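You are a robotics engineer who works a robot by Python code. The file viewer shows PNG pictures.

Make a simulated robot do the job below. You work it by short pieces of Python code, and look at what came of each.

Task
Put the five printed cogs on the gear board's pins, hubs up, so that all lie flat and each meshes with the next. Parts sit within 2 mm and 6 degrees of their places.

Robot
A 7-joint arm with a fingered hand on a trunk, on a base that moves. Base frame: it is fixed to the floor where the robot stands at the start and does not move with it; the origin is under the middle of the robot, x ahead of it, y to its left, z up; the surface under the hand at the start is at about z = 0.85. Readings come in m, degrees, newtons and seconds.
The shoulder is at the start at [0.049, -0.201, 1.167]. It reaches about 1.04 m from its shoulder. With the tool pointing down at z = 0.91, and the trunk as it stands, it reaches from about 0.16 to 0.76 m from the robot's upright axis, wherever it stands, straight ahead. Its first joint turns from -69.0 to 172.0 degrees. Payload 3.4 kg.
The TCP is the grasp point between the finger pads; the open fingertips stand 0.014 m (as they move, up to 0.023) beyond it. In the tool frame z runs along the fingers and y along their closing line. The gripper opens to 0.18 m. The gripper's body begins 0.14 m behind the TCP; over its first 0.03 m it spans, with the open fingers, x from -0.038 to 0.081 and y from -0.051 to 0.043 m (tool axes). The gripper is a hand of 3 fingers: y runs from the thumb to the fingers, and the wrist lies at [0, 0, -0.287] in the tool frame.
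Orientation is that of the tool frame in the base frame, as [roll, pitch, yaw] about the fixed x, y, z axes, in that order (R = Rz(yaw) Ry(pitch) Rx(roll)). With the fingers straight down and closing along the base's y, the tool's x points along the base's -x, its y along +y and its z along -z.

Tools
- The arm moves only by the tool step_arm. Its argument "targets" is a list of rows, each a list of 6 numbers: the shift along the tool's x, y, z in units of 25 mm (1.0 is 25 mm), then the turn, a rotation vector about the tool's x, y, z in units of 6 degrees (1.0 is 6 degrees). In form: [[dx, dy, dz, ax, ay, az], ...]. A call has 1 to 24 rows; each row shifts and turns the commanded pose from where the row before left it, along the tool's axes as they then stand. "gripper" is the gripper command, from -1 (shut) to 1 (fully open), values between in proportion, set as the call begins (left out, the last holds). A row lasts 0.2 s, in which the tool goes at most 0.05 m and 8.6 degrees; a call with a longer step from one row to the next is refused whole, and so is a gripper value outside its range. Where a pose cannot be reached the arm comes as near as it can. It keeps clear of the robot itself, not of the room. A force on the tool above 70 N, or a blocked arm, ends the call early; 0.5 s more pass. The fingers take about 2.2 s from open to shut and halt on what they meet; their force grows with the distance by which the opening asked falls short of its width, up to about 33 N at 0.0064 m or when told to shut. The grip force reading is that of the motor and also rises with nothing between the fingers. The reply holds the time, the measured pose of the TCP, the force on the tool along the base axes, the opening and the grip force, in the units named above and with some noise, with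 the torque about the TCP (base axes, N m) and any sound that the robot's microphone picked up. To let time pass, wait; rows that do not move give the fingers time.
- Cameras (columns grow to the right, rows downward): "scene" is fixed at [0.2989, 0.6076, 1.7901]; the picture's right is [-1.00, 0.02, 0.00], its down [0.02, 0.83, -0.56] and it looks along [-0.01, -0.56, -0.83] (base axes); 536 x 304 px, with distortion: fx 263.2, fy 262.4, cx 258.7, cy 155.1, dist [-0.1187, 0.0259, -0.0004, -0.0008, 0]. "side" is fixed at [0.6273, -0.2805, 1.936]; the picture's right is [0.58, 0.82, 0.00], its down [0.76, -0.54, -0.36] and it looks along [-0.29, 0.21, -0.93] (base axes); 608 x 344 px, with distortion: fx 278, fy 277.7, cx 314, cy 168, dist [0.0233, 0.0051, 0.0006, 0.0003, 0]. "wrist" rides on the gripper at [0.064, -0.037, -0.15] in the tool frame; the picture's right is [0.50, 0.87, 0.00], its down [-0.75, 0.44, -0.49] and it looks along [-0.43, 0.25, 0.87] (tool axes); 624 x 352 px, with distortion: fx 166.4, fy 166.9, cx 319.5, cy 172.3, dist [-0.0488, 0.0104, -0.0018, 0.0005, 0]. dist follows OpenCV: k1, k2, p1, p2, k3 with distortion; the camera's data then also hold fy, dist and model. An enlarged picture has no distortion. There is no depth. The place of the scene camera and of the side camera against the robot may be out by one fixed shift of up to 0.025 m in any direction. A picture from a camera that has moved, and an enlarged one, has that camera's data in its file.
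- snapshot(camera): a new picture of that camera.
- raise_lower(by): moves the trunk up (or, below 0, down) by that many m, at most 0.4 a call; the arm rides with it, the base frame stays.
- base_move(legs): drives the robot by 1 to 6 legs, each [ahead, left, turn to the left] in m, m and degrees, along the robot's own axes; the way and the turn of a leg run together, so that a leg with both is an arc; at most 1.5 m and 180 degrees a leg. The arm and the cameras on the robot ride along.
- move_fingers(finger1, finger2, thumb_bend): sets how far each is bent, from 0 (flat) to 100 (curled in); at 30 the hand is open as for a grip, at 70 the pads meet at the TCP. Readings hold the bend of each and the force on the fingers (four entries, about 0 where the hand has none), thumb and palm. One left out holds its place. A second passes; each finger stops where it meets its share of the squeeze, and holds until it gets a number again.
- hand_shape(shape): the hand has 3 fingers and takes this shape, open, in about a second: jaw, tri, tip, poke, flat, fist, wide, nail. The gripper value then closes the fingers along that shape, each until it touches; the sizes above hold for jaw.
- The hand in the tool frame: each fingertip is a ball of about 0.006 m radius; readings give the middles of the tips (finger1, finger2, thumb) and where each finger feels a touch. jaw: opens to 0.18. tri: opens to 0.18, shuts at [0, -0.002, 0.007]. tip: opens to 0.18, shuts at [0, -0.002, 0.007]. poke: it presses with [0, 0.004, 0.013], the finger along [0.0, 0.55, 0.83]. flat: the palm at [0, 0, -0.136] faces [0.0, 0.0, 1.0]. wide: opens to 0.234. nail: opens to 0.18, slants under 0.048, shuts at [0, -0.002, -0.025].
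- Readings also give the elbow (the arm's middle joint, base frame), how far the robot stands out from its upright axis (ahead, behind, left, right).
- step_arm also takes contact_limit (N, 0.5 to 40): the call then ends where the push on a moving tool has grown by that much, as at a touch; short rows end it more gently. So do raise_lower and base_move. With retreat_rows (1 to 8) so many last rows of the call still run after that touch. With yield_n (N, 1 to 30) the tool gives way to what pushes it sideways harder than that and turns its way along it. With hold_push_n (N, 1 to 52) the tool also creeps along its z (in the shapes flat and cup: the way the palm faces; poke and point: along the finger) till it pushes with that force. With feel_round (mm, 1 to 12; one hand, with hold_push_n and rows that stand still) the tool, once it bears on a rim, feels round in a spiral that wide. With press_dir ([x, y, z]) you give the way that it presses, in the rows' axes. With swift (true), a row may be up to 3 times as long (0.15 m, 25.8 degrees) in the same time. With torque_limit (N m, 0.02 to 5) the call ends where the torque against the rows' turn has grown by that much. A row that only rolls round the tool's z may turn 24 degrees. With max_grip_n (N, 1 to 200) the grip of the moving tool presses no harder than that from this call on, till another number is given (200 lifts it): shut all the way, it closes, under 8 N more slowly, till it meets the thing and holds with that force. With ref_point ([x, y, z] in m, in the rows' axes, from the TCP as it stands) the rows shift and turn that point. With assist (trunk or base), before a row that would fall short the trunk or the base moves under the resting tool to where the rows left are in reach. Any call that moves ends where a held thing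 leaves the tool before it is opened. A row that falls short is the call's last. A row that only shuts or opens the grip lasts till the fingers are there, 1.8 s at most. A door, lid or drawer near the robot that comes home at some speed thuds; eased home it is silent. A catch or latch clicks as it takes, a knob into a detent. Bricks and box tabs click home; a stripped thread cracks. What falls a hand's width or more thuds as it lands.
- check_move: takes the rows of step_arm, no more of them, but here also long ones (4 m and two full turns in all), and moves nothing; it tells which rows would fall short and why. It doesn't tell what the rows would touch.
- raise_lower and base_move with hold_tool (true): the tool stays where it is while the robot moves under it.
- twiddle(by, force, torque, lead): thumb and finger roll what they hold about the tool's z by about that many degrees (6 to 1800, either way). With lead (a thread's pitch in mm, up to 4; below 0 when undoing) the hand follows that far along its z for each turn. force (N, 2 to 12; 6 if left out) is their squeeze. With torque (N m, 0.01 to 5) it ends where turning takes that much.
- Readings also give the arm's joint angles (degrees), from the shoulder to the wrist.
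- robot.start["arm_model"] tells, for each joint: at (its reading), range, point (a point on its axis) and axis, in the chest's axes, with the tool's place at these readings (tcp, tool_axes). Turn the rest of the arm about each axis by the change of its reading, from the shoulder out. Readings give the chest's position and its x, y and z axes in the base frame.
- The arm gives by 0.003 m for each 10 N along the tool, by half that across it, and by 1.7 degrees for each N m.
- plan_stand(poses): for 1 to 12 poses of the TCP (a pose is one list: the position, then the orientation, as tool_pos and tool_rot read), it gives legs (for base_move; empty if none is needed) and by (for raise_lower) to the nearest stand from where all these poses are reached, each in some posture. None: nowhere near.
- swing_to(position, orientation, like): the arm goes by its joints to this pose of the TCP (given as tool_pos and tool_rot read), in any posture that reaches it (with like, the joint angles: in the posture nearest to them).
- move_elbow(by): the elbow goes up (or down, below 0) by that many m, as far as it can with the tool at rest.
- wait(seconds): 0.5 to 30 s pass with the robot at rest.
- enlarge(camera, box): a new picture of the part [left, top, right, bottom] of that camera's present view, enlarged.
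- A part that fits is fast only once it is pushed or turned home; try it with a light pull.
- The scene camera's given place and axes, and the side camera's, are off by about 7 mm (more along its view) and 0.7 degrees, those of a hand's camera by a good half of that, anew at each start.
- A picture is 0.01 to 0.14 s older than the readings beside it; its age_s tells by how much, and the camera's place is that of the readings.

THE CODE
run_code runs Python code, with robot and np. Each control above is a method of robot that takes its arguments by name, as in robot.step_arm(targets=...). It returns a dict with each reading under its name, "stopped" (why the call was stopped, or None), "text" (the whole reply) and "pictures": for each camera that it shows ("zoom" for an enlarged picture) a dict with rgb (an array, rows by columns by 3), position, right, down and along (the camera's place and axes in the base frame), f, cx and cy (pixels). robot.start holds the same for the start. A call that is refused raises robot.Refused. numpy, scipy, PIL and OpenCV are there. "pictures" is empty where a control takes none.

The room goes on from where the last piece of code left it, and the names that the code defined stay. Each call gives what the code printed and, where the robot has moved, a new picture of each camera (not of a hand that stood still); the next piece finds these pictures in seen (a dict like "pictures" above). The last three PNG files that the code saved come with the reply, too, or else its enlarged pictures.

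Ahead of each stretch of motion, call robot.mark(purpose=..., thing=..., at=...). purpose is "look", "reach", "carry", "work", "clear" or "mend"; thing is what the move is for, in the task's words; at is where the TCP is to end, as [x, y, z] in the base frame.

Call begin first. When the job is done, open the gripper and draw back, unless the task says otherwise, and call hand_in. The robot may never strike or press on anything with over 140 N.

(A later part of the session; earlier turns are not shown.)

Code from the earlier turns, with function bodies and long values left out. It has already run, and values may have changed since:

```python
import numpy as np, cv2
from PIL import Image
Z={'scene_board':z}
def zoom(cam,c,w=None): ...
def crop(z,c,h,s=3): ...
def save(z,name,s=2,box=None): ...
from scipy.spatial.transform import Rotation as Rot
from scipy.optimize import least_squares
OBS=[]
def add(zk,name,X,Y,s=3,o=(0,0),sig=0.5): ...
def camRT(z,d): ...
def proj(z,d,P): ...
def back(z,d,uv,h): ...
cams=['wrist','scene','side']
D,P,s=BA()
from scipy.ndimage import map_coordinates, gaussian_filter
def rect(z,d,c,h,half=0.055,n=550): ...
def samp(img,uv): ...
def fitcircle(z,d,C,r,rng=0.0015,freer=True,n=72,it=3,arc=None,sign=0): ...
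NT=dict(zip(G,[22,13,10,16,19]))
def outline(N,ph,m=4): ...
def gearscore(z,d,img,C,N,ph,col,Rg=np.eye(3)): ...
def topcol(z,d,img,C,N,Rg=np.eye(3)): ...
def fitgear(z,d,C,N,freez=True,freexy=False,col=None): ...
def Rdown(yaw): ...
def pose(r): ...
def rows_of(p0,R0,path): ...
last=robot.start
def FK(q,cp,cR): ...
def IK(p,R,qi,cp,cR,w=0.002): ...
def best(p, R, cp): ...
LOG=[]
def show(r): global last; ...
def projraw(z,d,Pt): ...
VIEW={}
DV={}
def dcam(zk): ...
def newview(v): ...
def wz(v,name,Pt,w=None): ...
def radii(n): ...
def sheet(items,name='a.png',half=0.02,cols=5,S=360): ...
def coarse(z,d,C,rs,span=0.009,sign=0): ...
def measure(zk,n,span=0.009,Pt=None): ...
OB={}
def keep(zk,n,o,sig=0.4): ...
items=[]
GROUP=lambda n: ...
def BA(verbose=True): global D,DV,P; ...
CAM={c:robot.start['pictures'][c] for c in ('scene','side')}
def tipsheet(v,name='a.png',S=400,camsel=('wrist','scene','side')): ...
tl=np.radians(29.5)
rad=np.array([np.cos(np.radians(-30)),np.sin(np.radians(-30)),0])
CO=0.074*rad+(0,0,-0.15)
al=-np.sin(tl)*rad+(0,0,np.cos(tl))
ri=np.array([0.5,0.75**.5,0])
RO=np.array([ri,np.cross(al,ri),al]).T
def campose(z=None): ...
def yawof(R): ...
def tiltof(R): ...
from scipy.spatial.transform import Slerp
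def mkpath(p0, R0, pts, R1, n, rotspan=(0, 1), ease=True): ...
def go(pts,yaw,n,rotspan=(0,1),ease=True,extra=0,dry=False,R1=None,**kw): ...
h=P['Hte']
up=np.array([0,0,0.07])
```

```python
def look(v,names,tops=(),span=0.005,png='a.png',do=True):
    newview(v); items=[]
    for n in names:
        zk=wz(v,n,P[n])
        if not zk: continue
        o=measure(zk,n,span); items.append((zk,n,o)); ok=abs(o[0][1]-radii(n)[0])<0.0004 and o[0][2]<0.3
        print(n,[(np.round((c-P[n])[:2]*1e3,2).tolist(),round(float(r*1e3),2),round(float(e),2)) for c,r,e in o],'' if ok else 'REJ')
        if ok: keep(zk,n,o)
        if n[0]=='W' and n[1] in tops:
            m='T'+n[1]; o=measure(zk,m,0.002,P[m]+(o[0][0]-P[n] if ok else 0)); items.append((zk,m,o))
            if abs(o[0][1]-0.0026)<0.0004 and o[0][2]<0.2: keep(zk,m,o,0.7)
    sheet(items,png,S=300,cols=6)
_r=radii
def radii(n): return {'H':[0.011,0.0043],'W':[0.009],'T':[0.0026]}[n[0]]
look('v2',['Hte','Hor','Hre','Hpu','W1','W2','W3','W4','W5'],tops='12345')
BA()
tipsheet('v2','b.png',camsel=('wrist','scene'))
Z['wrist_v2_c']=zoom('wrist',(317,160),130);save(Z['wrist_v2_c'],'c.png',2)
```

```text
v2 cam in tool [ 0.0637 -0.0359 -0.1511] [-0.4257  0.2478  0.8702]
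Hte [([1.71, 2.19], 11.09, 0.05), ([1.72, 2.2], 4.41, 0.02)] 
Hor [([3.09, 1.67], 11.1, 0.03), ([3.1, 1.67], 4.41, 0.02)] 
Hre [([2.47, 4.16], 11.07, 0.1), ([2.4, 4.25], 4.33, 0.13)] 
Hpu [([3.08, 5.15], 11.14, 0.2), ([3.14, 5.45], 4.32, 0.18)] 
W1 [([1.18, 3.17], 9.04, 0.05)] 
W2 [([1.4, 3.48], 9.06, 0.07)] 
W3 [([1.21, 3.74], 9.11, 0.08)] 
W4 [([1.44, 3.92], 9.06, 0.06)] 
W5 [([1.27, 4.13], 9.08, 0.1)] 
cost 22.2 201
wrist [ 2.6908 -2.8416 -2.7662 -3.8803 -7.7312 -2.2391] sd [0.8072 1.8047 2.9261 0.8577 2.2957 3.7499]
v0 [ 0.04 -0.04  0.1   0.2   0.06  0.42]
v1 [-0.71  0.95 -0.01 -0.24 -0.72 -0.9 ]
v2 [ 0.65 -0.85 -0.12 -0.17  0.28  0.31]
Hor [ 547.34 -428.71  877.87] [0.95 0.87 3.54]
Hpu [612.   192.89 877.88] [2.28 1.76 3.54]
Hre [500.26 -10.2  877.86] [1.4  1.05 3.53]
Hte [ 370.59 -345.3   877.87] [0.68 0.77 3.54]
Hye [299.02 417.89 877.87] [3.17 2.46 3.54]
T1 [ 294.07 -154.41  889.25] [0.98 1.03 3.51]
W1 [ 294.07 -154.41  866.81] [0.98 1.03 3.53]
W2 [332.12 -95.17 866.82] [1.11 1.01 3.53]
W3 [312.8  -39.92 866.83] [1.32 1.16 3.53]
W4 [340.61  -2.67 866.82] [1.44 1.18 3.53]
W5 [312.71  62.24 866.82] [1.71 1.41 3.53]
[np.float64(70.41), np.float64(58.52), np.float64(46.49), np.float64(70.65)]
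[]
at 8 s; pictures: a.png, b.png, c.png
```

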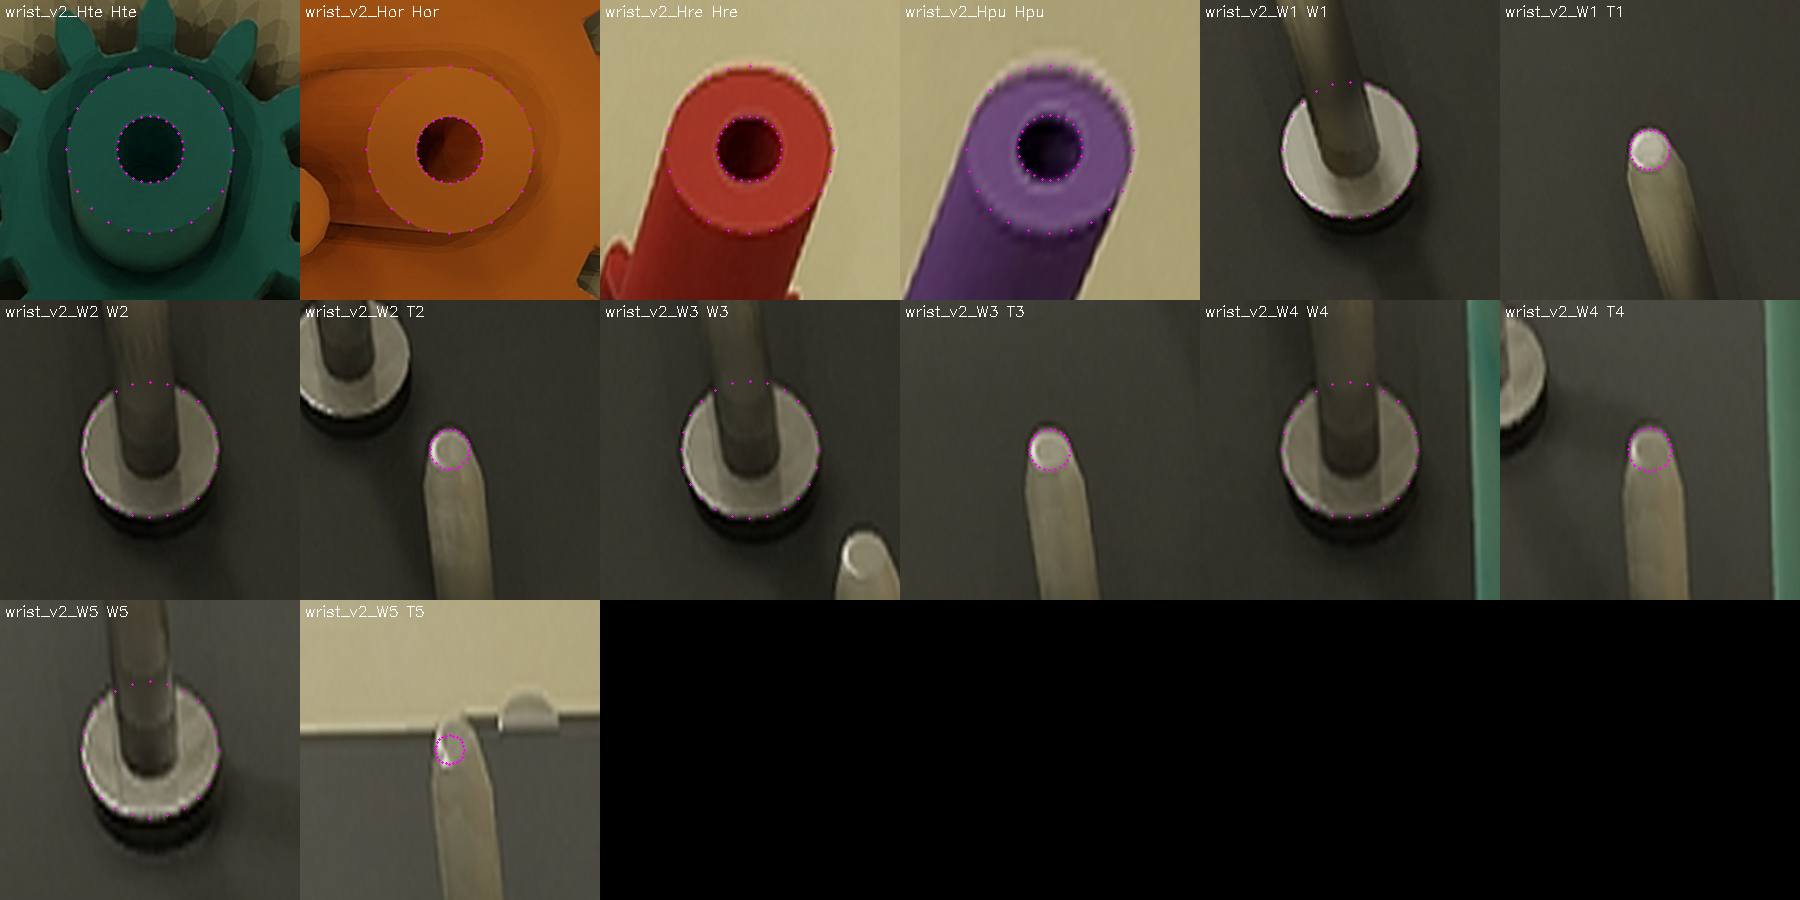

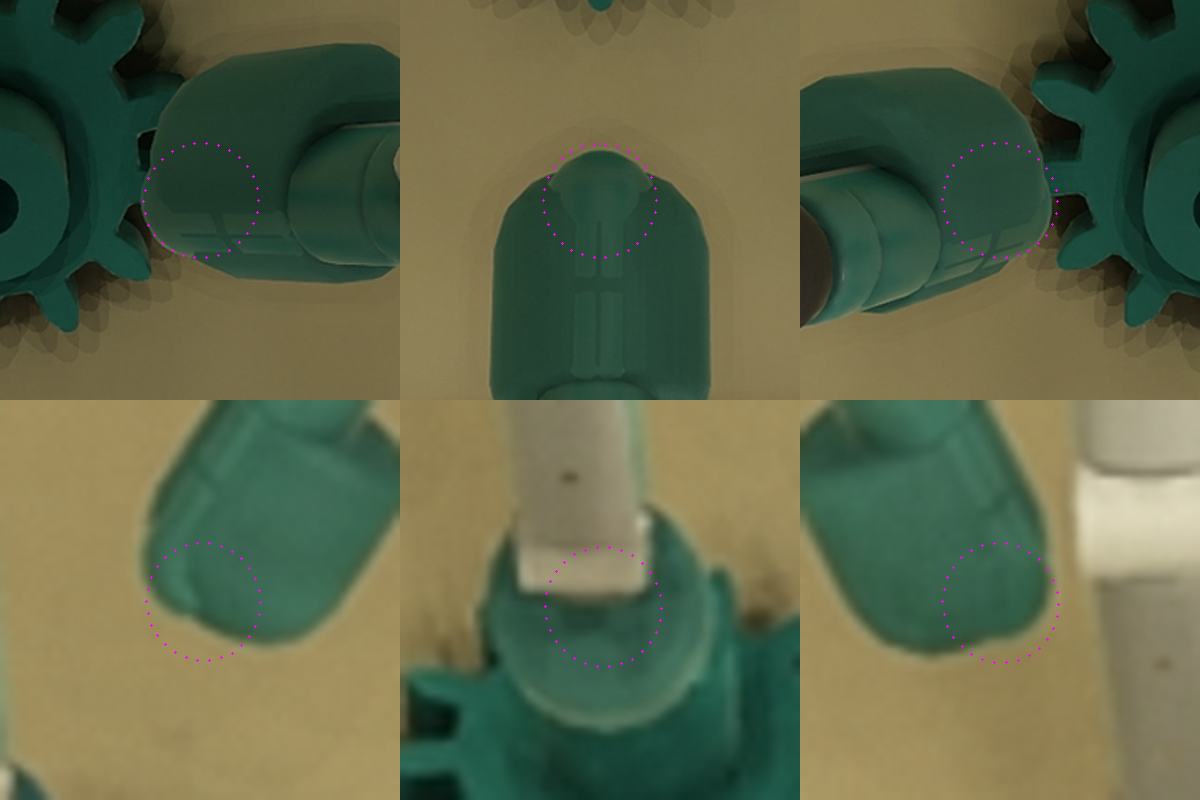

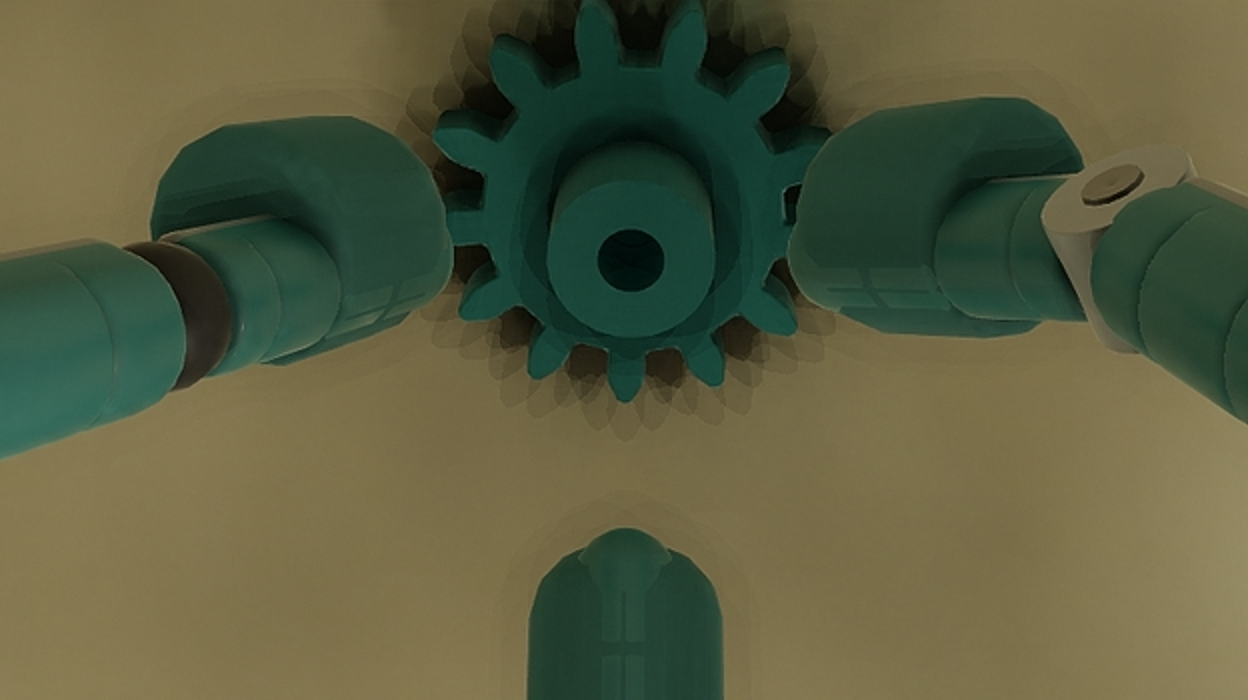

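```python
def viewprior(v):
    z=VIEW[v]; R,t=camRT(z,np.zeros(6)); p,Rt=z['read']
    R2=Rt.as_matrix()@RO; t2=p+Rt.apply(CO)
    return 0.5*np.r_[R.T@(t2-t),Rot.from_matrix(R.T@R2).as_rotvec()]
SCALE=[]; MOUNT=[]
def BA(verbose=True):
    global D,P,DV
    keys=list(OB); names=sorted({k[1] for k in keys}); views=sorted({Z[k[0]]['view'] for k in keys if k[0].startswith('wrist')})
    nv=len(views); VP={v:viewprior(v) for v in views}
    def unpack(x): return {c:x[6*i:6*i+6] for i,c in enumerate(cams)},dict(zip(views,x[18:18+6*nv].reshape(-1,6))),dict(zip(names,x[18+6*nv:].reshape(-1,3)))
    cks=[Z[k[0]].get('view',k[0].split('_')[0]) for k in keys]; uc=sorted(set(cks))
    R0={c:camRT(Z[keys[cks.index(c)][0]],np.zeros(6)) for c in uc}
    ci=np.array([uc.index(c) for c in cks]); ni=np.array([names.index(k[1]) for k in keys])
    F=np.array([[Z[k[0]][a] for a in ('f','cx','cy')] for k in keys]); UV=np.array([OB[k][0] for k in keys]); SG=np.array([OB[k][1] for k in keys])
    RR=np.array([R0[c][0] for c in uc]); TT=np.array([R0[c][1] for c in uc])
    grp=[[i for i,n in enumerate(names) if n[0]==g] for g in sorted({n[0] for n in names})]
    def res(x):
        D_,V_,P_=unpack(x); PP=x[18+6*nv:].reshape(-1,3)
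        d=np.array([D_[c] if c in cams else D_['wrist']+V_[c] for c in uc])
        R=RR@Rot.from_rotvec(d[:,3:]).as_matrix(); t=TT+np.einsum('nij,nj->ni',RR,d[:,:3])
        q=np.einsum('ni,nij->nj',PP[ni]-t[ci],R[ci])
        r=[((F[:,:1]*q[:,:2]/q[:,2:]+F[:,1:]-UV)/SG[:,None]).ravel()]
        r+=[D_['wrist'][:3]/0.003,D_['wrist'][3:]/0.005]
        for c in cams[1:]: r+=[D_[c][:3]/0.015,D_[c][3:]/0.01]
        for v in views: r+=[(V_[v]-VP[v])[:3]/VSD.get(v,0.0008),(V_[v]-VP[v])[3:]/(0.0015*VSD.get(v,0.0008)/0.0008)]
        for g in grp: r+=[(PP[g,2]-PP[g,2].mean())/0.0001]
        for i in '12345':
            r+=[(P_['W'+i][:2]-P_['T'+i][:2])/0.0001]
            if 'G'+i in P_: r+=[(P_['W'+i][:2]-P_['G'+i][:2])/0.0004]
        for L,sd in SCALE: r+=[[(sum(np.linalg.norm(P_['W%d'%i]-P_['W%d'%(i+1)]) for i in range(1,5))-L)/sd]]
        for fn in MOUNT: r+=[fn(D_,P_)]
        return np.concatenate(r)
    x0=np.r_[np.ravel([D[c] for c in cams]),np.ravel([DV.get(v,np.zeros(6)) for v in views]),np.ravel([P[n] for n in names])]
    s=least_squares(res,x0,x_scale=0.001,loss='soft_l1',f_scale=2)
    D,DV,P_=unpack(s.x); P.update(P_)
    cov=np.linalg.inv(s.jac.T@s.jac); sd=unpack(np.sqrt(np.diag(cov)))
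    print('cost',round(s.cost,1),len(s.fun),'wrist',np.round(D['wrist']*1e3,2),'in tool',np.round(RO@D['wrist'][:3]*1e3,2))
    if verbose:
        for v in views: print(v,np.round((DV[v]-VP[v])*1e3,2))
        for n in names:
            if n[0]!='T' or n=='T1': print(n,np.round(P[n]*1e3,2),np.round(sd[2][n]*1e3,2))
        print([round(float(np.linalg.norm(P['W%d'%i]-P['W%d'%(i+1)])*1e3),2) for i in range(1,5)])
    e=s.fun[:2*len(keys)].reshape(-1,2)
    print('outliers',[(k,np.round(v,1)) for k,v in zip(keys,e) if np.abs(v).max()>2.5])
VSD={}
def truepose(v):
    R,t=camRT(VIEW[v],D['wrist']+DV[v]); Rm=RO@Rot.from_rotvec(D['wrist'][3:]).as_matrix(); tm=CO+RO@D['wrist'][:3]
    Rt=R@Rm.T; return t-Rt@tm,Rot.from_matrix(Rt)
BA()
# scale check from the measured radii
rr=[]
for (zk,n) in OB:
    if n[0] in 'HW' and zk.startswith('wrist') and n not in('Hye','Hpu'):
        o=measure(zk,n,0.001); rr.append((n,round(float(o[0][1]/radii(n)[0]),4)))
print(rr)
for v in VIEW: p,R=truepose(v); print(v,p*1e3,yawof(R),tiltof(R))
for zk,k in [('wrist_v2_Hte','te'),('wrist_v1_Hte','te'),('side_or','or')]:
    print(fitgear(Z[zk],dcam(zk),P['H'+k]-(0,0,0.0165),NT[k]))
```

```text
cost 11.9 201 wrist [ 3.38 -2.16 -2.45 -3.94 -6.94 -2.95] in tool [ 4.36  1.38 -1.07]
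v0 [ 0.28  0.03  0.19 -0.24 -1.19  0.76]
v1 [-0.65  0.35 -0.24  0.05 -0.2  -0.31]
v2 [ 0.57 -0.55 -0.11 -0.14  0.82 -0.7 ]
Hor [ 547.16 -427.99  877.48] [1.31 1.35 3.75]
Hpu [611.12 193.5  877.48] [2.55 3.08 3.76]
Hre [499.62  -9.6  877.47] [1.65 1.95 3.75]
Hte [ 370.3  -344.72  877.48] [1.18 1.14 3.75]
Hye [297.99 418.19 877.49] [3.4  4.32 3.75]
T1 [ 293.61 -153.94  888.91] [1.54 1.52 3.71]
W1 [ 293.61 -153.95  866.48] [1.54 1.52 3.77]
W2 [331.59 -94.69 866.48] [1.54 1.66 3.77]
W3 [312.23 -39.48 866.5 ] [1.74 1.92 3.77]
W4 [340.    -2.23 866.49] [1.78 2.05 3.77]
W5 [312.04  62.65 866.48] [2.05 2.41 3.77]
[70.39, 58.5, 46.47, 70.64]
outliers []
[('W1', 0.993), ('W2', 0.9984), ('W3', 0.9923), ('W4', 0.996), ('Hte', 0.9976), ('Hre', 0.9932), ('Hte', 0.9926), ('Hor', 0.9939), ('Hre', 0.9926), ('W1', 0.9921), ('W2', 0.9987), ('W3', 0.996), ('W4', 1.0035), ('W5', 0.9956), ('Hte', 0.9942), ('Hor', 0.9936), ('Hre', 0.9937), ('W1', 0.9919), ('W2', 0.9938), ('W3', 1.0001), ('W4', 0.9943), ('W5', 0.9972)]
v0 [ 377.9472 -233.7189 1092.6524] -0.022543746856815285 [-0.1018  0.0557]
v1 [ 376.8171 -348.5356  986.022 ] 60.19369749751994 [ 0.1602 -0.0987]
v2 [ 369.9033 -344.9407  915.7948] 59.83005923098052 [-0.0388  0.015 ]
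(array([ 0.3703, -0.3447,  0.8612]), np.float64(3.932406835026165), np.float64(0.7084327586064458))
(array([ 0.3703, -0.3447,  0.8611]), np.float64(3.929879495565771), np.float64(0.8830234914239298))
(array([ 0.5472, -0.428 ,  0.8599]), np.float64(14.799120317902537), np.float64(0.9899080888412374))
at 8 s; pictures: none, as the robot has not moved
```

```python
SCALE.append((0.2473,0.0003))
_d=np.array([2.69,-2.84,-2.77,-3.88,-7.73,-2.24])*1e-3
def tipuv(d,pt):
    Rm=RO@Rot.from_rotvec(d[3:]).as_matrix(); q=(pt-(CO+RO@d[:3]))@Rm; return q[:2]/q[2]*0.17
_t=np.array([0,0,0.007]); _uv=tipuv(_d,_t)+(-0.0001,0.0003)
MOUNT.append(lambda D_,P_:(tipuv(D_['wrist'],_t)-_uv)/np.array([0.0003,0.0008]))
BA()
def go(pts,yaw,n,rotspan=(0,1),ease=True,extra=0,dry=False,R1=None,frm=None,**kw):
    global EST
    p0,R0=EST if frm is None else frm; R1=Rdown(yaw) if R1 is None else R1
    path=mkpath(p0,R0,[np.array(q,float) for q in pts],R1,n,rotspan,ease)
    rows=rows_of(p0,R0,path)+[[0.]*6]*extra
    a=np.array(rows)
    if dry:
        print('max step mm',np.linalg.norm(a[:,:3],axis=1).max()*25,'deg',np.linalg.norm(a[:,3:],axis=1).max()*6)
        print(robot.check_move(targets=rows)['text']); return path
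    r=robot.step_arm(targets=rows,**kw); brief(r)
    p,R=campose(); pm=(p+pose(r)[0])/2
    print('mean reading',np.round(pm*1e3,2),'yaw',round(yawof(R),2),'tilt',np.round(tiltof(R),2),'err mm',np.round((pm-pts[-1])*1e3,2))
    EST=(pm,R) if r['stopped'] else (np.array(pts[-1],float),R1)
    return r
def brief(r):
    global last
    last=r; LOG.append({k:v for k,v in r.items() if k!='pictures'})
    skip=('trunk travel','stands out','chest','shape','elbow','joints allow','robot x')
    print(' | '.join(l for l in r['text'].split('\n') if not l.startswith(skip)))
EST=truepose('v2'); print(EST[0])
h=P['Hte']
r=go([(h[0],h[1],h[2])],60,5,contact_limit=4)
```

```text
cost 12.8 204 wrist [ 2.7  -3.14 -2.31 -4.06 -6.65 -3.81] in tool [ 4.7   0.4  -0.47]
v0 [ 0.55  0.67  0.12 -0.48 -0.97  0.78]
v1 [-0.48  0.07 -0.34  0.13 -0.1  -0.35]
v2 [ 0.76 -0.97  0.08 -0.03  0.92 -0.73]
Hor [ 548.52 -428.9   875.61] [0.86 1.09 2.25]
Hpu [612.21 195.64 875.62] [2.37 1.44 2.25]
Hre [500.35  -8.57 875.61] [1.53 1.07 2.25]
Hte [ 370.74 -345.41  875.61] [0.67 0.97 2.25]
Hye [297.34 421.1  875.62] [3.27 1.56 2.25]
T1 [ 293.5  -153.83  887.09] [1.01 1.12 2.25]
W1 [ 293.5  -153.84  864.56] [1.01 1.12 2.25]
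W2 [331.61 -94.26 864.56] [1.2  1.07 2.25]
W3 [312.1  -38.8  864.57] [1.41 1.13 2.25]
W4 [339.97  -1.34 864.56] [1.55 1.1  2.25]
W5 [311.8   63.85 864.55] [1.81 1.17 2.25]
[70.73, 58.79, 46.7, 71.01]
outliers []
[ 0.3697 -0.3452  0.9154]
time_s: 9.7 | tool_pos: [0.3715, -0.3445, 0.8776] | tool_rot: [179.9, 0.0, -120.3] | wrist_force: [0.4, -0.8, 0.4] | torque: [0.0, -0.01, 0.02] | opening: 0.0436 | grasp_force: 0.0 | bend: [60.0, 61.0, 60.0] | finger forces: [0.1, 0.0, 0.0, 0.0, 0.0, 0.0] | fingertips: [[0.0239, 0.0145, 0.0073], [-0.0241, 0.0139, 0.0068], [0.0005, -0.0277, 0.006]] | joint angles: [79.4, 85.4, -73.6, 123.2, -91.1, 91.3, 67.8]
mean reading [ 371.71 -344.21  877.32] yaw 59.82 tilt [-0.04  0.03] err mm [0.96 1.21 1.71]
at 10 s; pictures: scene, wrist, side
```

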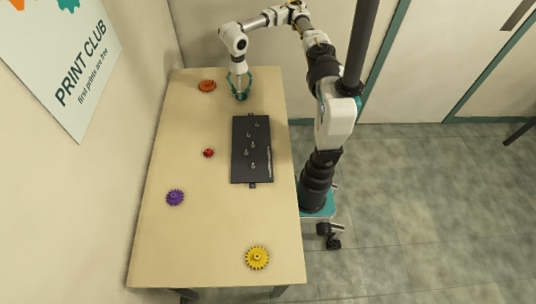

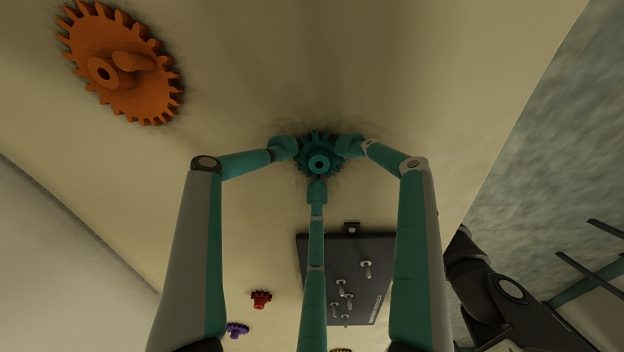

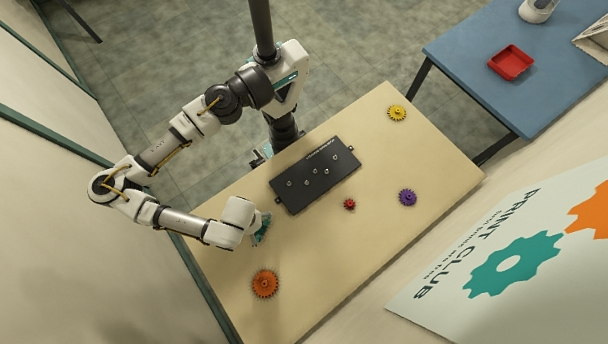

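```python
look('v3',['Hte','Hor','Hre','W1','W2','W3','W4','W5'],tops='1234')
BA(False)
EST=truepose('v3'); print(EST[0]*1e3,P['Hte']*1e3,yawof(EST[1]),tiltof(EST[1]))
Z['wrist_v3_c']=zoom('wrist',(317,165),130);save(Z['wrist_v3_c'],'c.png',2)
save(zoom('scene',(241,93)),'b.png',4,(150,50,390,250))
```

```text
v3 cam in tool [ 0.0633 -0.0371 -0.1495] [-0.426   0.2464  0.8705]
Hte [([-0.03, 1.4], 11.04, 0.03), ([-0.04, 1.4], 4.39, 0.02)] 
Hor [([0.68, 0.92], 11.03, 0.03), ([0.69, 0.92], 4.39, 0.02)] 
Hre [([0.53, 2.85], 10.99, 0.15), ([0.58, 2.98], 4.34, 0.12)] 
W1 [([-0.34, 2.03], 8.97, 0.06)] 
W2 [([-0.23, 2.52], 9.07, 0.07)] 
W3 [([-0.25, 2.61], 9.06, 0.07)] 
W4 [([-0.14, 2.95], 9.09, 0.09)] 
W5 [([-0.24, 2.94], 9.09, 0.11)] 
cost 14.8 234 wrist [ 2.71 -3.15 -2.54 -4.01 -6.66 -3.94] in tool [ 4.82  0.35 -0.66]
outliers []
[ 371.8711 -344.691   876.6549] [ 370.634  -345.3209  876.1448] 59.81099424011341 [-0.0509  0.026 ]
at 10 s; pictures: a.png, c.png, b.png
```

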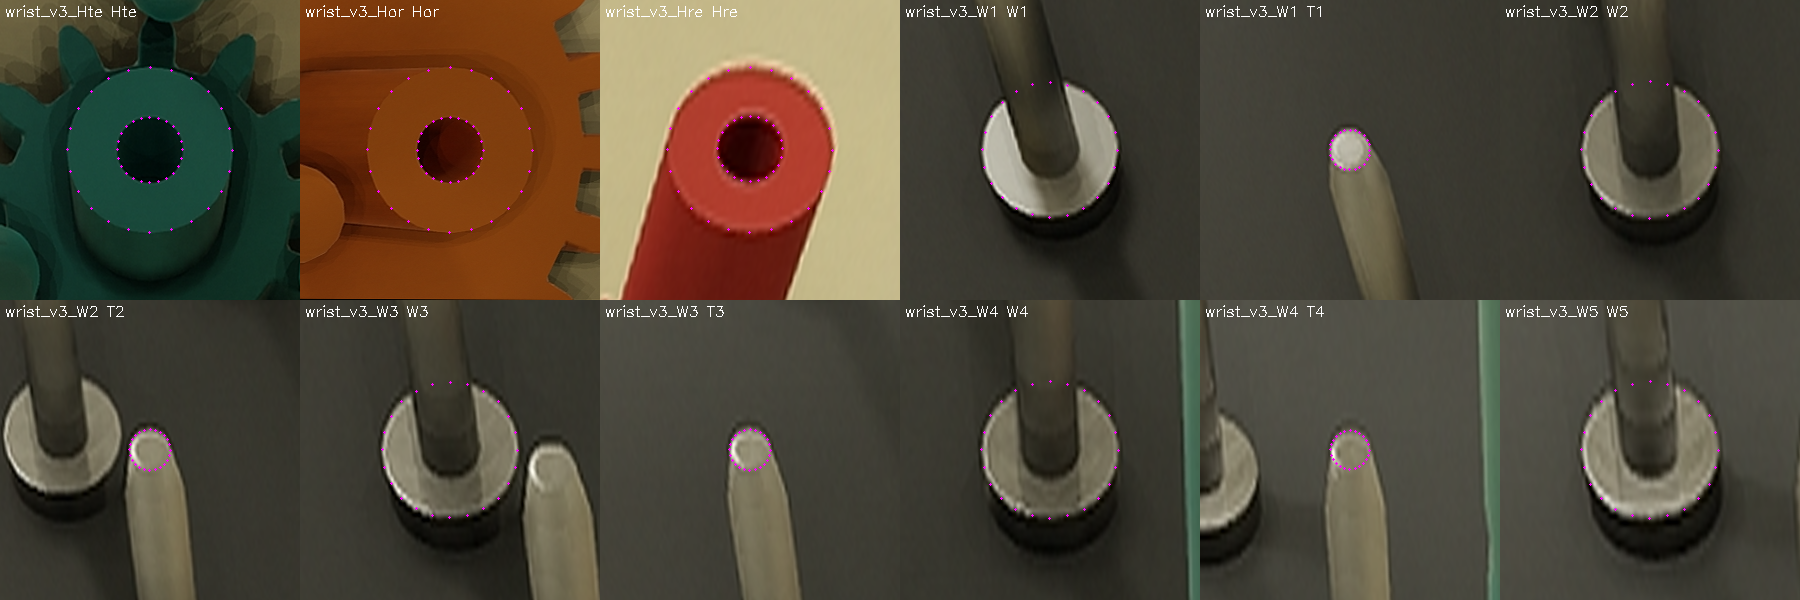

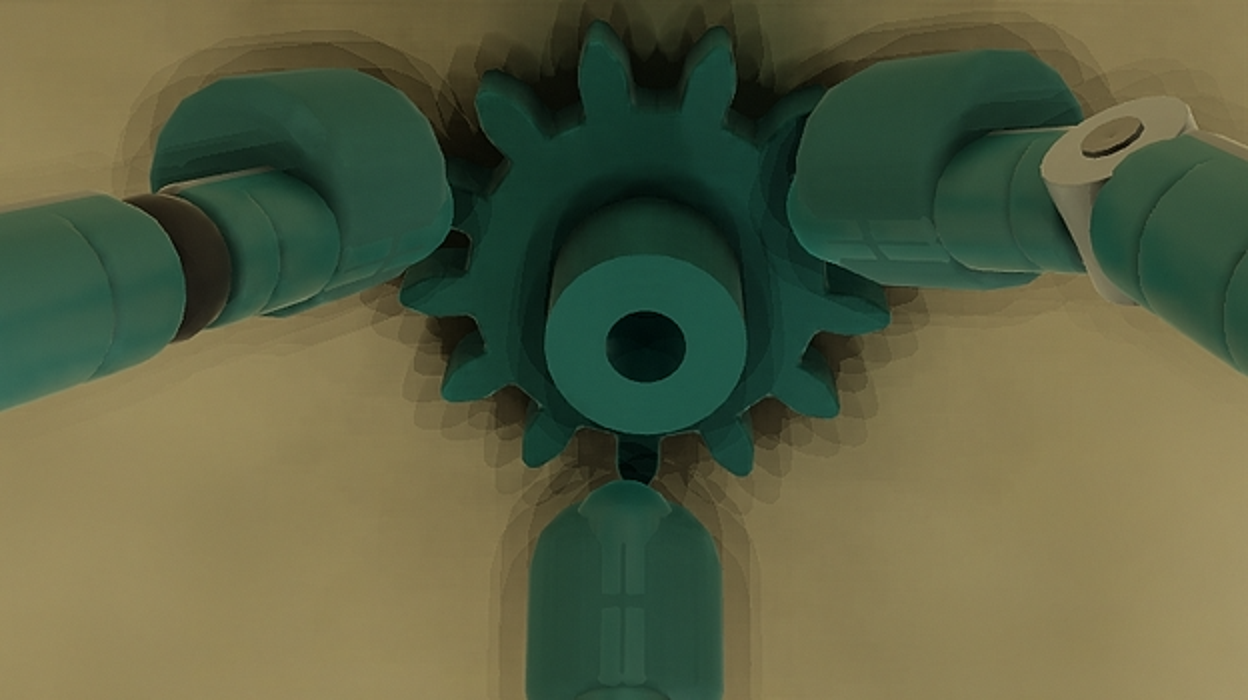

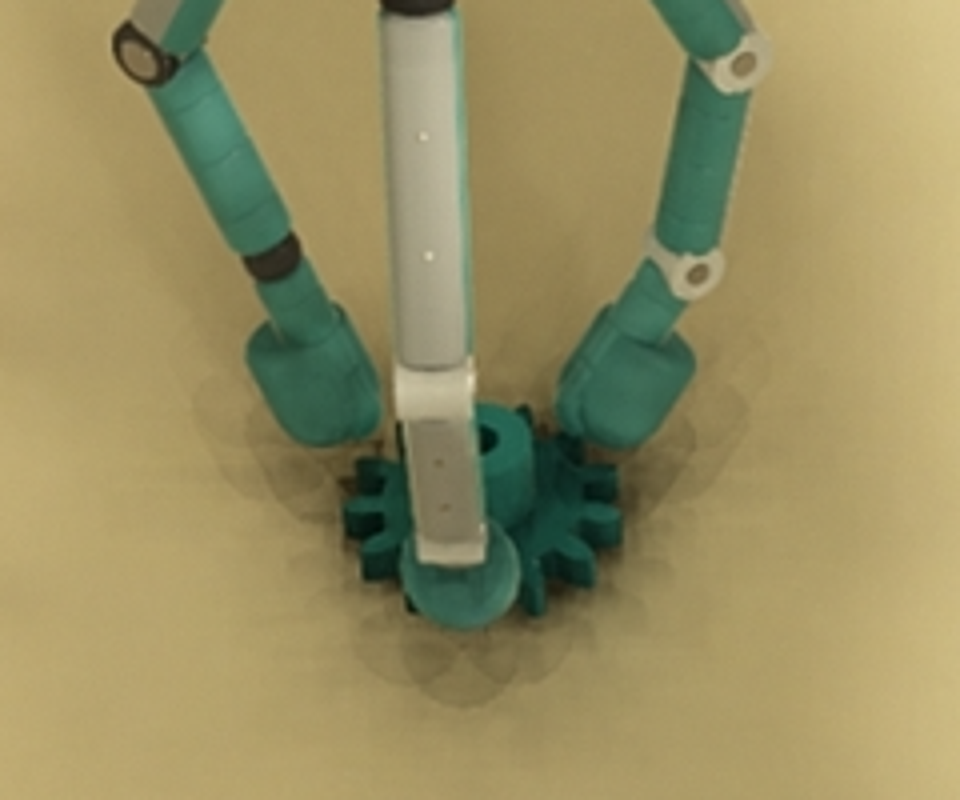

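```python
p=EST[0]+(-0.0022,-0.0004,-0.0013)
r=go([p],60,2,extra=3,gripper=-1,max_grip_n=15)
Z['wrist_v4_c']=zoom('wrist',(317,165),104);save(Z['wrist_v4_c'],'c.png',2)
save(zoom('scene',(241,93)),'b.png',4,(150,50,390,250))
```

```text
time_s: 11.3 | tool_pos: [0.3699, -0.3459, 0.8753] | tool_rot: [180.0, 0.0, -119.7] | wrist_force: [0.6, -0.2, 0.7] | mean force: [-0.02, -0.24, 0.15] | torque: [0.02, 0.01, 0.04] | opening: 0.0168 | grasp_force: 15.0 | bend: [66.0, 67.0, 67.0] | finger forces: [13.9, 12.7, 0.0, 0.0, 13.1, 0.0] | fingertips: [[0.0141, 0.0081, 0.007], [-0.0106, 0.0061, 0.0069], [0.0002, -0.0112, 0.0059]] | touch: [[0.0109, 0.0073, 0.008], [-0.0078, 0.0057, 0.0064], [0.0013, -0.008, 0.0057]] | joint angles: [79.1, 85.9, -73.7, 123.5, -91.1, 90.9, 67.1]
mean reading [ 369.58 -345.55  875.6 ] yaw 60.24 tilt [-0.05  0.08] err mm [-0.09 -0.46  0.24]
at 11 s; pictures: scene, wrist, side, c.png, b.png
```

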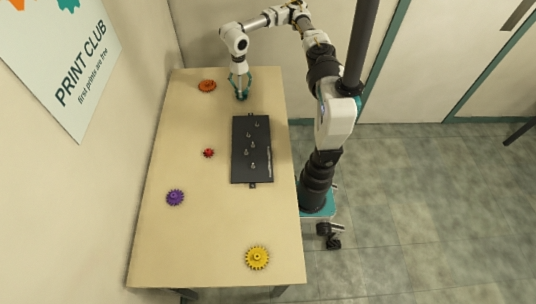

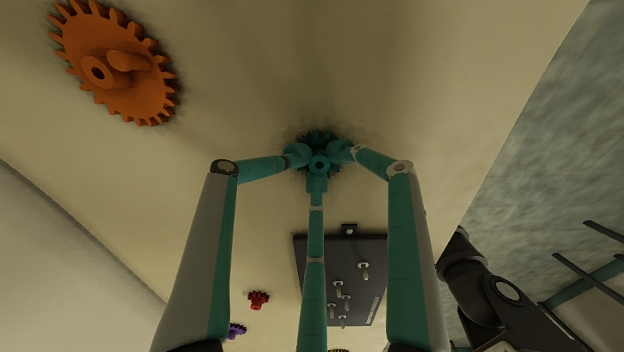

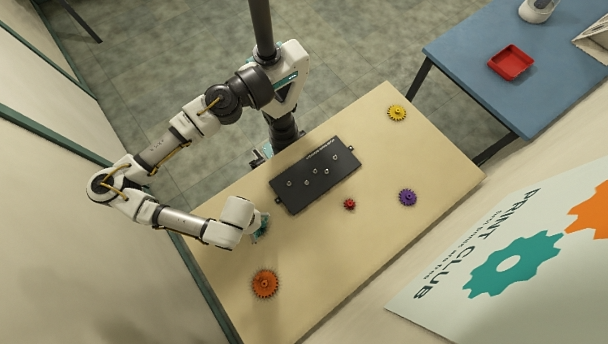

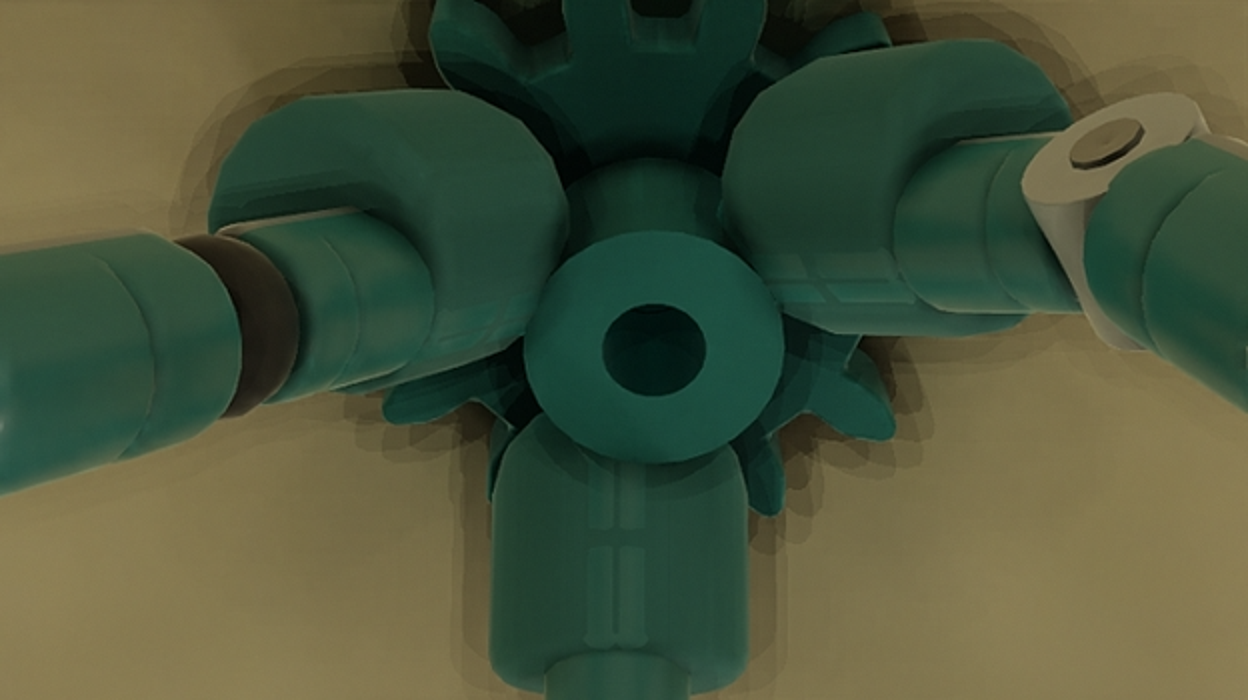

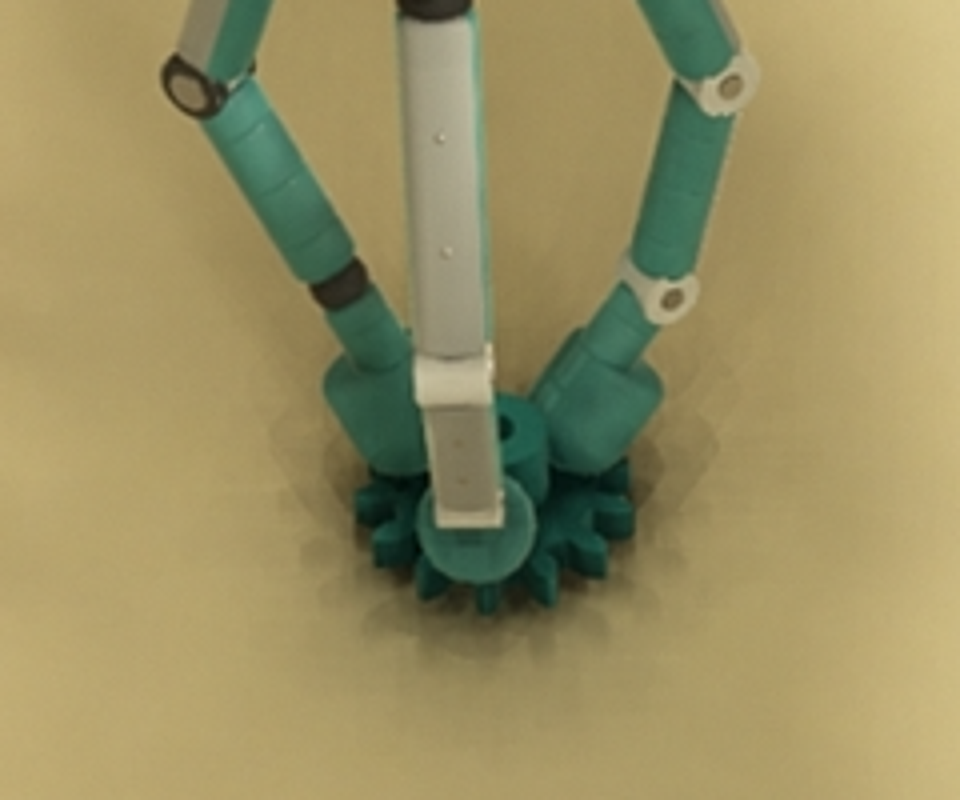

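```python
look('v4',['Hor','Hre','W1','W2','W3','W4'],tops='')
BA(False)
EST=truepose('v4')
def hubintool(v,C0=(0,0,0.001),r=0.011):
    # pose of the hub's top in the tool frame, depth from its known radius
    zk='wrist_%s_hand'%v
    if zk not in Z: Z[zk]=zoom('wrist',(317,158),130); Z[zk]['view']=v
    z=toolcam(Z[zk]); d=np.zeros(6)
    C=coarse(z,d,np.array(C0,float),[0.011,0.0044],0.005)
    for i in range(3):
        C1,r1,e1=fitcircle(z,d,C,r,rng=0.0008); C2,r2,e2=fitcircle(z,d,C1,0.0044,rng=0.0008)
        t=z['position']; C=t+((C1+C2)/2-t)*(r+0.00002)/r1
    return C,r2,e1,e2
def toolcam(z):
    Rm=RO@Rot.from_rotvec(D['wrist'][3:]).as_matrix(); tm=CO+RO@D['wrist'][:3]
    return dict(z,position=tm,right=Rm[:,0],down=Rm[:,1],along=Rm[:,2])
print('hub in tool',hubintool('v4'), 'table z of hub top - tcp z',P['Hte'][2]-EST[0][2])
C=hubintool('v4')[0]
off=Rdown(70).apply(C); w=P['W4']
tgt=np.array([w[0]-off[0],w[1]-off[1],0.930])
robot.mark(purpose='carry',thing='teal cog',at=[float(tgt[0]),float(tgt[1]),0.893])
p=EST[0]
pts=[p+(0,0,0.04),p+(0,0.01,0.09),tgt+(0,-0.06,0.045),tgt+(0,0,0.025),tgt]
go(pts,70,17,dry=True)
r=go(pts,70,17,rotspan=(0.15,0.85),extra=1)
```

```text
v4 cam in tool [ 0.0639 -0.0362 -0.1505] [-0.4273  0.247   0.8697]
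Hor [([1.52, 0.44], 11.06, 0.03), ([1.53, 0.44], 4.41, 0.02)] 
Hre [([1.76, 3.68], 11.11, 0.11), ([1.86, 3.77], 4.34, 0.12)] 
W1 [([0.21, 2.28], 9.0, 0.06)] 
W2 [([0.46, 2.91], 9.11, 0.05)] 
W3 [([0.43, 3.09], 9.1, 0.07)] 
W4 [([0.65, 3.49], 9.09, 0.1)] 
cost 15.7 252 wrist [ 2.68 -3.14 -2.39 -4.06 -6.44 -4.04] in tool [ 4.73  0.37 -0.53]
outliers []
hub in tool (array([ 0.0019,  0.0006, -0.0015]), np.float64(0.00439581365523019), np.float64(0.07273419677410181), np.float64(0.03708042599916094)) table z of hub top - tcp z 0.0010391795135772375
max step mm 27.818776948461586 deg 0.647663703424423
every row is in reach
fingertips at the last pose, as now bent (base frame): [[0.33, -0.01, 0.924], [0.34, 0.013, 0.924], [0.352, -0.003, 0.925]]
time_s: 13.1 | tool_pos: [0.3627, -0.2972, 0.9526] | tool_rot: [179.6, 0.2, -118.6] | wrist_force: [-0.4, 0.0, 0.0] | torque: [0.02, -0.05, 0.0] | opening: 0.0003 | grasp_force: 0.1 | bend: [70.0, 70.0, 70.0] | finger forces: [0.1, 0.0, 0.0, 0.0, 0.1, 0.0] | fingertips: [[0.0066, 0.0043, 0.0071], [-0.0055, 0.0026, 0.008], [0.0001, -0.007, 0.0081]] | joint angles: [85.6, 78.4, -67.2, 126.0, -83.6, 102.0, 76.5] | stopped in row 7: the held thing left the tool; the commanded pose is now the measured one
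mean reading [ 362.73 -296.92  953.  ] yaw 61.48 tilt [-0.2   0.37] err mm [  21.44 -297.2    23.  ]
at 13 s; pictures: scene, wrist, side, a.png
```

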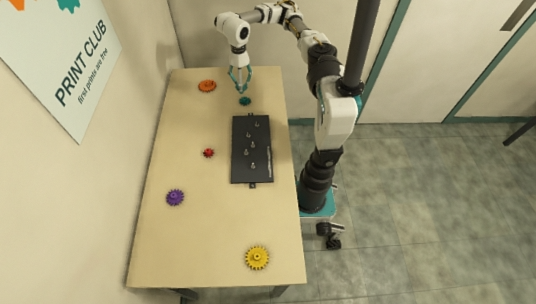

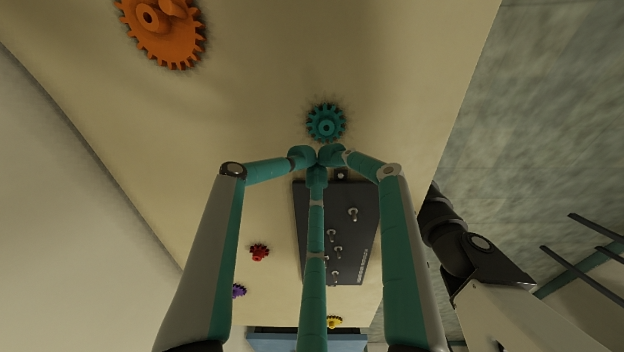

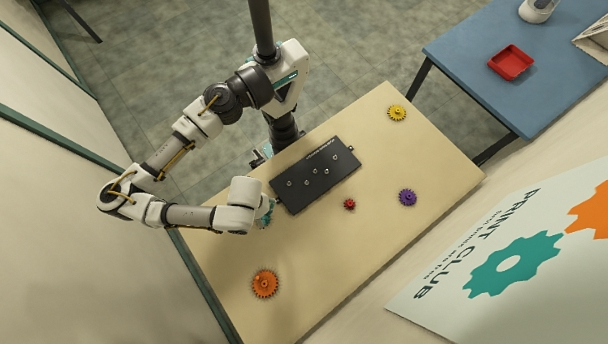

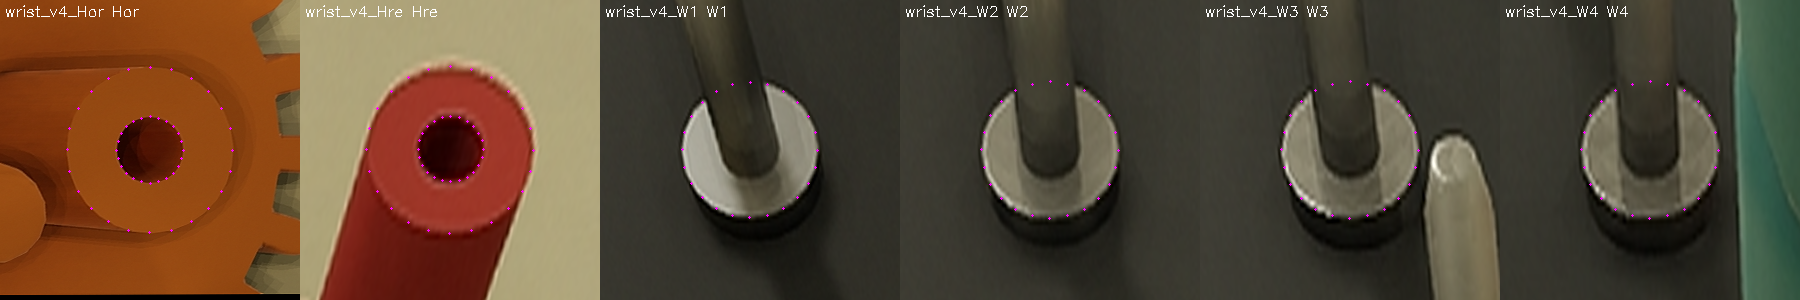

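```python
print({k:v for k,v in last.items() if k in('sound','stopped')})
look('v5',['Hor','Hre','W1','W2','W3','W4'],tops='')
BA(False); EST=truepose('v5'); print(EST[0],yawof(EST[1]),tiltof(EST[1]))
Z['wrist_v5_te']=zoom('wrist',(326,126)); Z['wrist_v5_te']['view']='v5'
z=Z['wrist_v5_te']; d=dcam('wrist_v5_te')
P['Hte2']=back(z,d,(312,178),P['Hte'][2])
o=measure('wrist_v5_te','Hte2',0.012); print(o); P['Hte2']=o[0][0]
print(fitgear(z,d,P['Hte2']-(0,0,0.0165),13))
save(z,'b.png',2); save(zoom('scene',(241,93)),'c.png',3)
```

```text
{'stopped': 'stopped in row 7: the held thing left the tool; the commanded pose is now the measured one'}
v5 cam in tool [ 0.0636 -0.0368 -0.1508] [-0.4266  0.2461  0.8703]
Hor [([0.77, 0.28], 11.0, 0.02), ([0.8, 0.28], 4.37, 0.02)] 
Hre [([0.59, 1.62], 11.02, 0.1), ([0.53, 1.67], 4.32, 0.12)] 
W1 [([-0.13, 1.17], 9.02, 0.06)] 
W2 [([0.01, 1.29], 9.05, 0.06)] 
W3 [([-0.13, 1.77], 9.03, 0.09)] 
W4 [([-0.21, 1.96], 8.95, 0.09)] 
cost 16.9 270 wrist [ 2.72 -3.12 -2.29 -3.97 -6.67 -3.88] in tool [ 4.69  0.44 -0.46]
outliers []
[ 0.3626 -0.2969  0.9527] 61.450243006206335 [-0.1806  0.3502]
[(array([ 0.3525, -0.3147,  0.8762]), np.float64(0.010977598167033977), np.float64(0.028228981568797537)), (array([ 0.3525, -0.3147,  0.8762]), np.float64(0.00436293181051868), np.float64(0.025730643175060484))]
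(array([ 0.3525, -0.3147,  0.8599]), np.float64(27.283496953980357), np.float64(0.8871319076863549))
at 13 s; pictures: a.png, b.png, c.png
```

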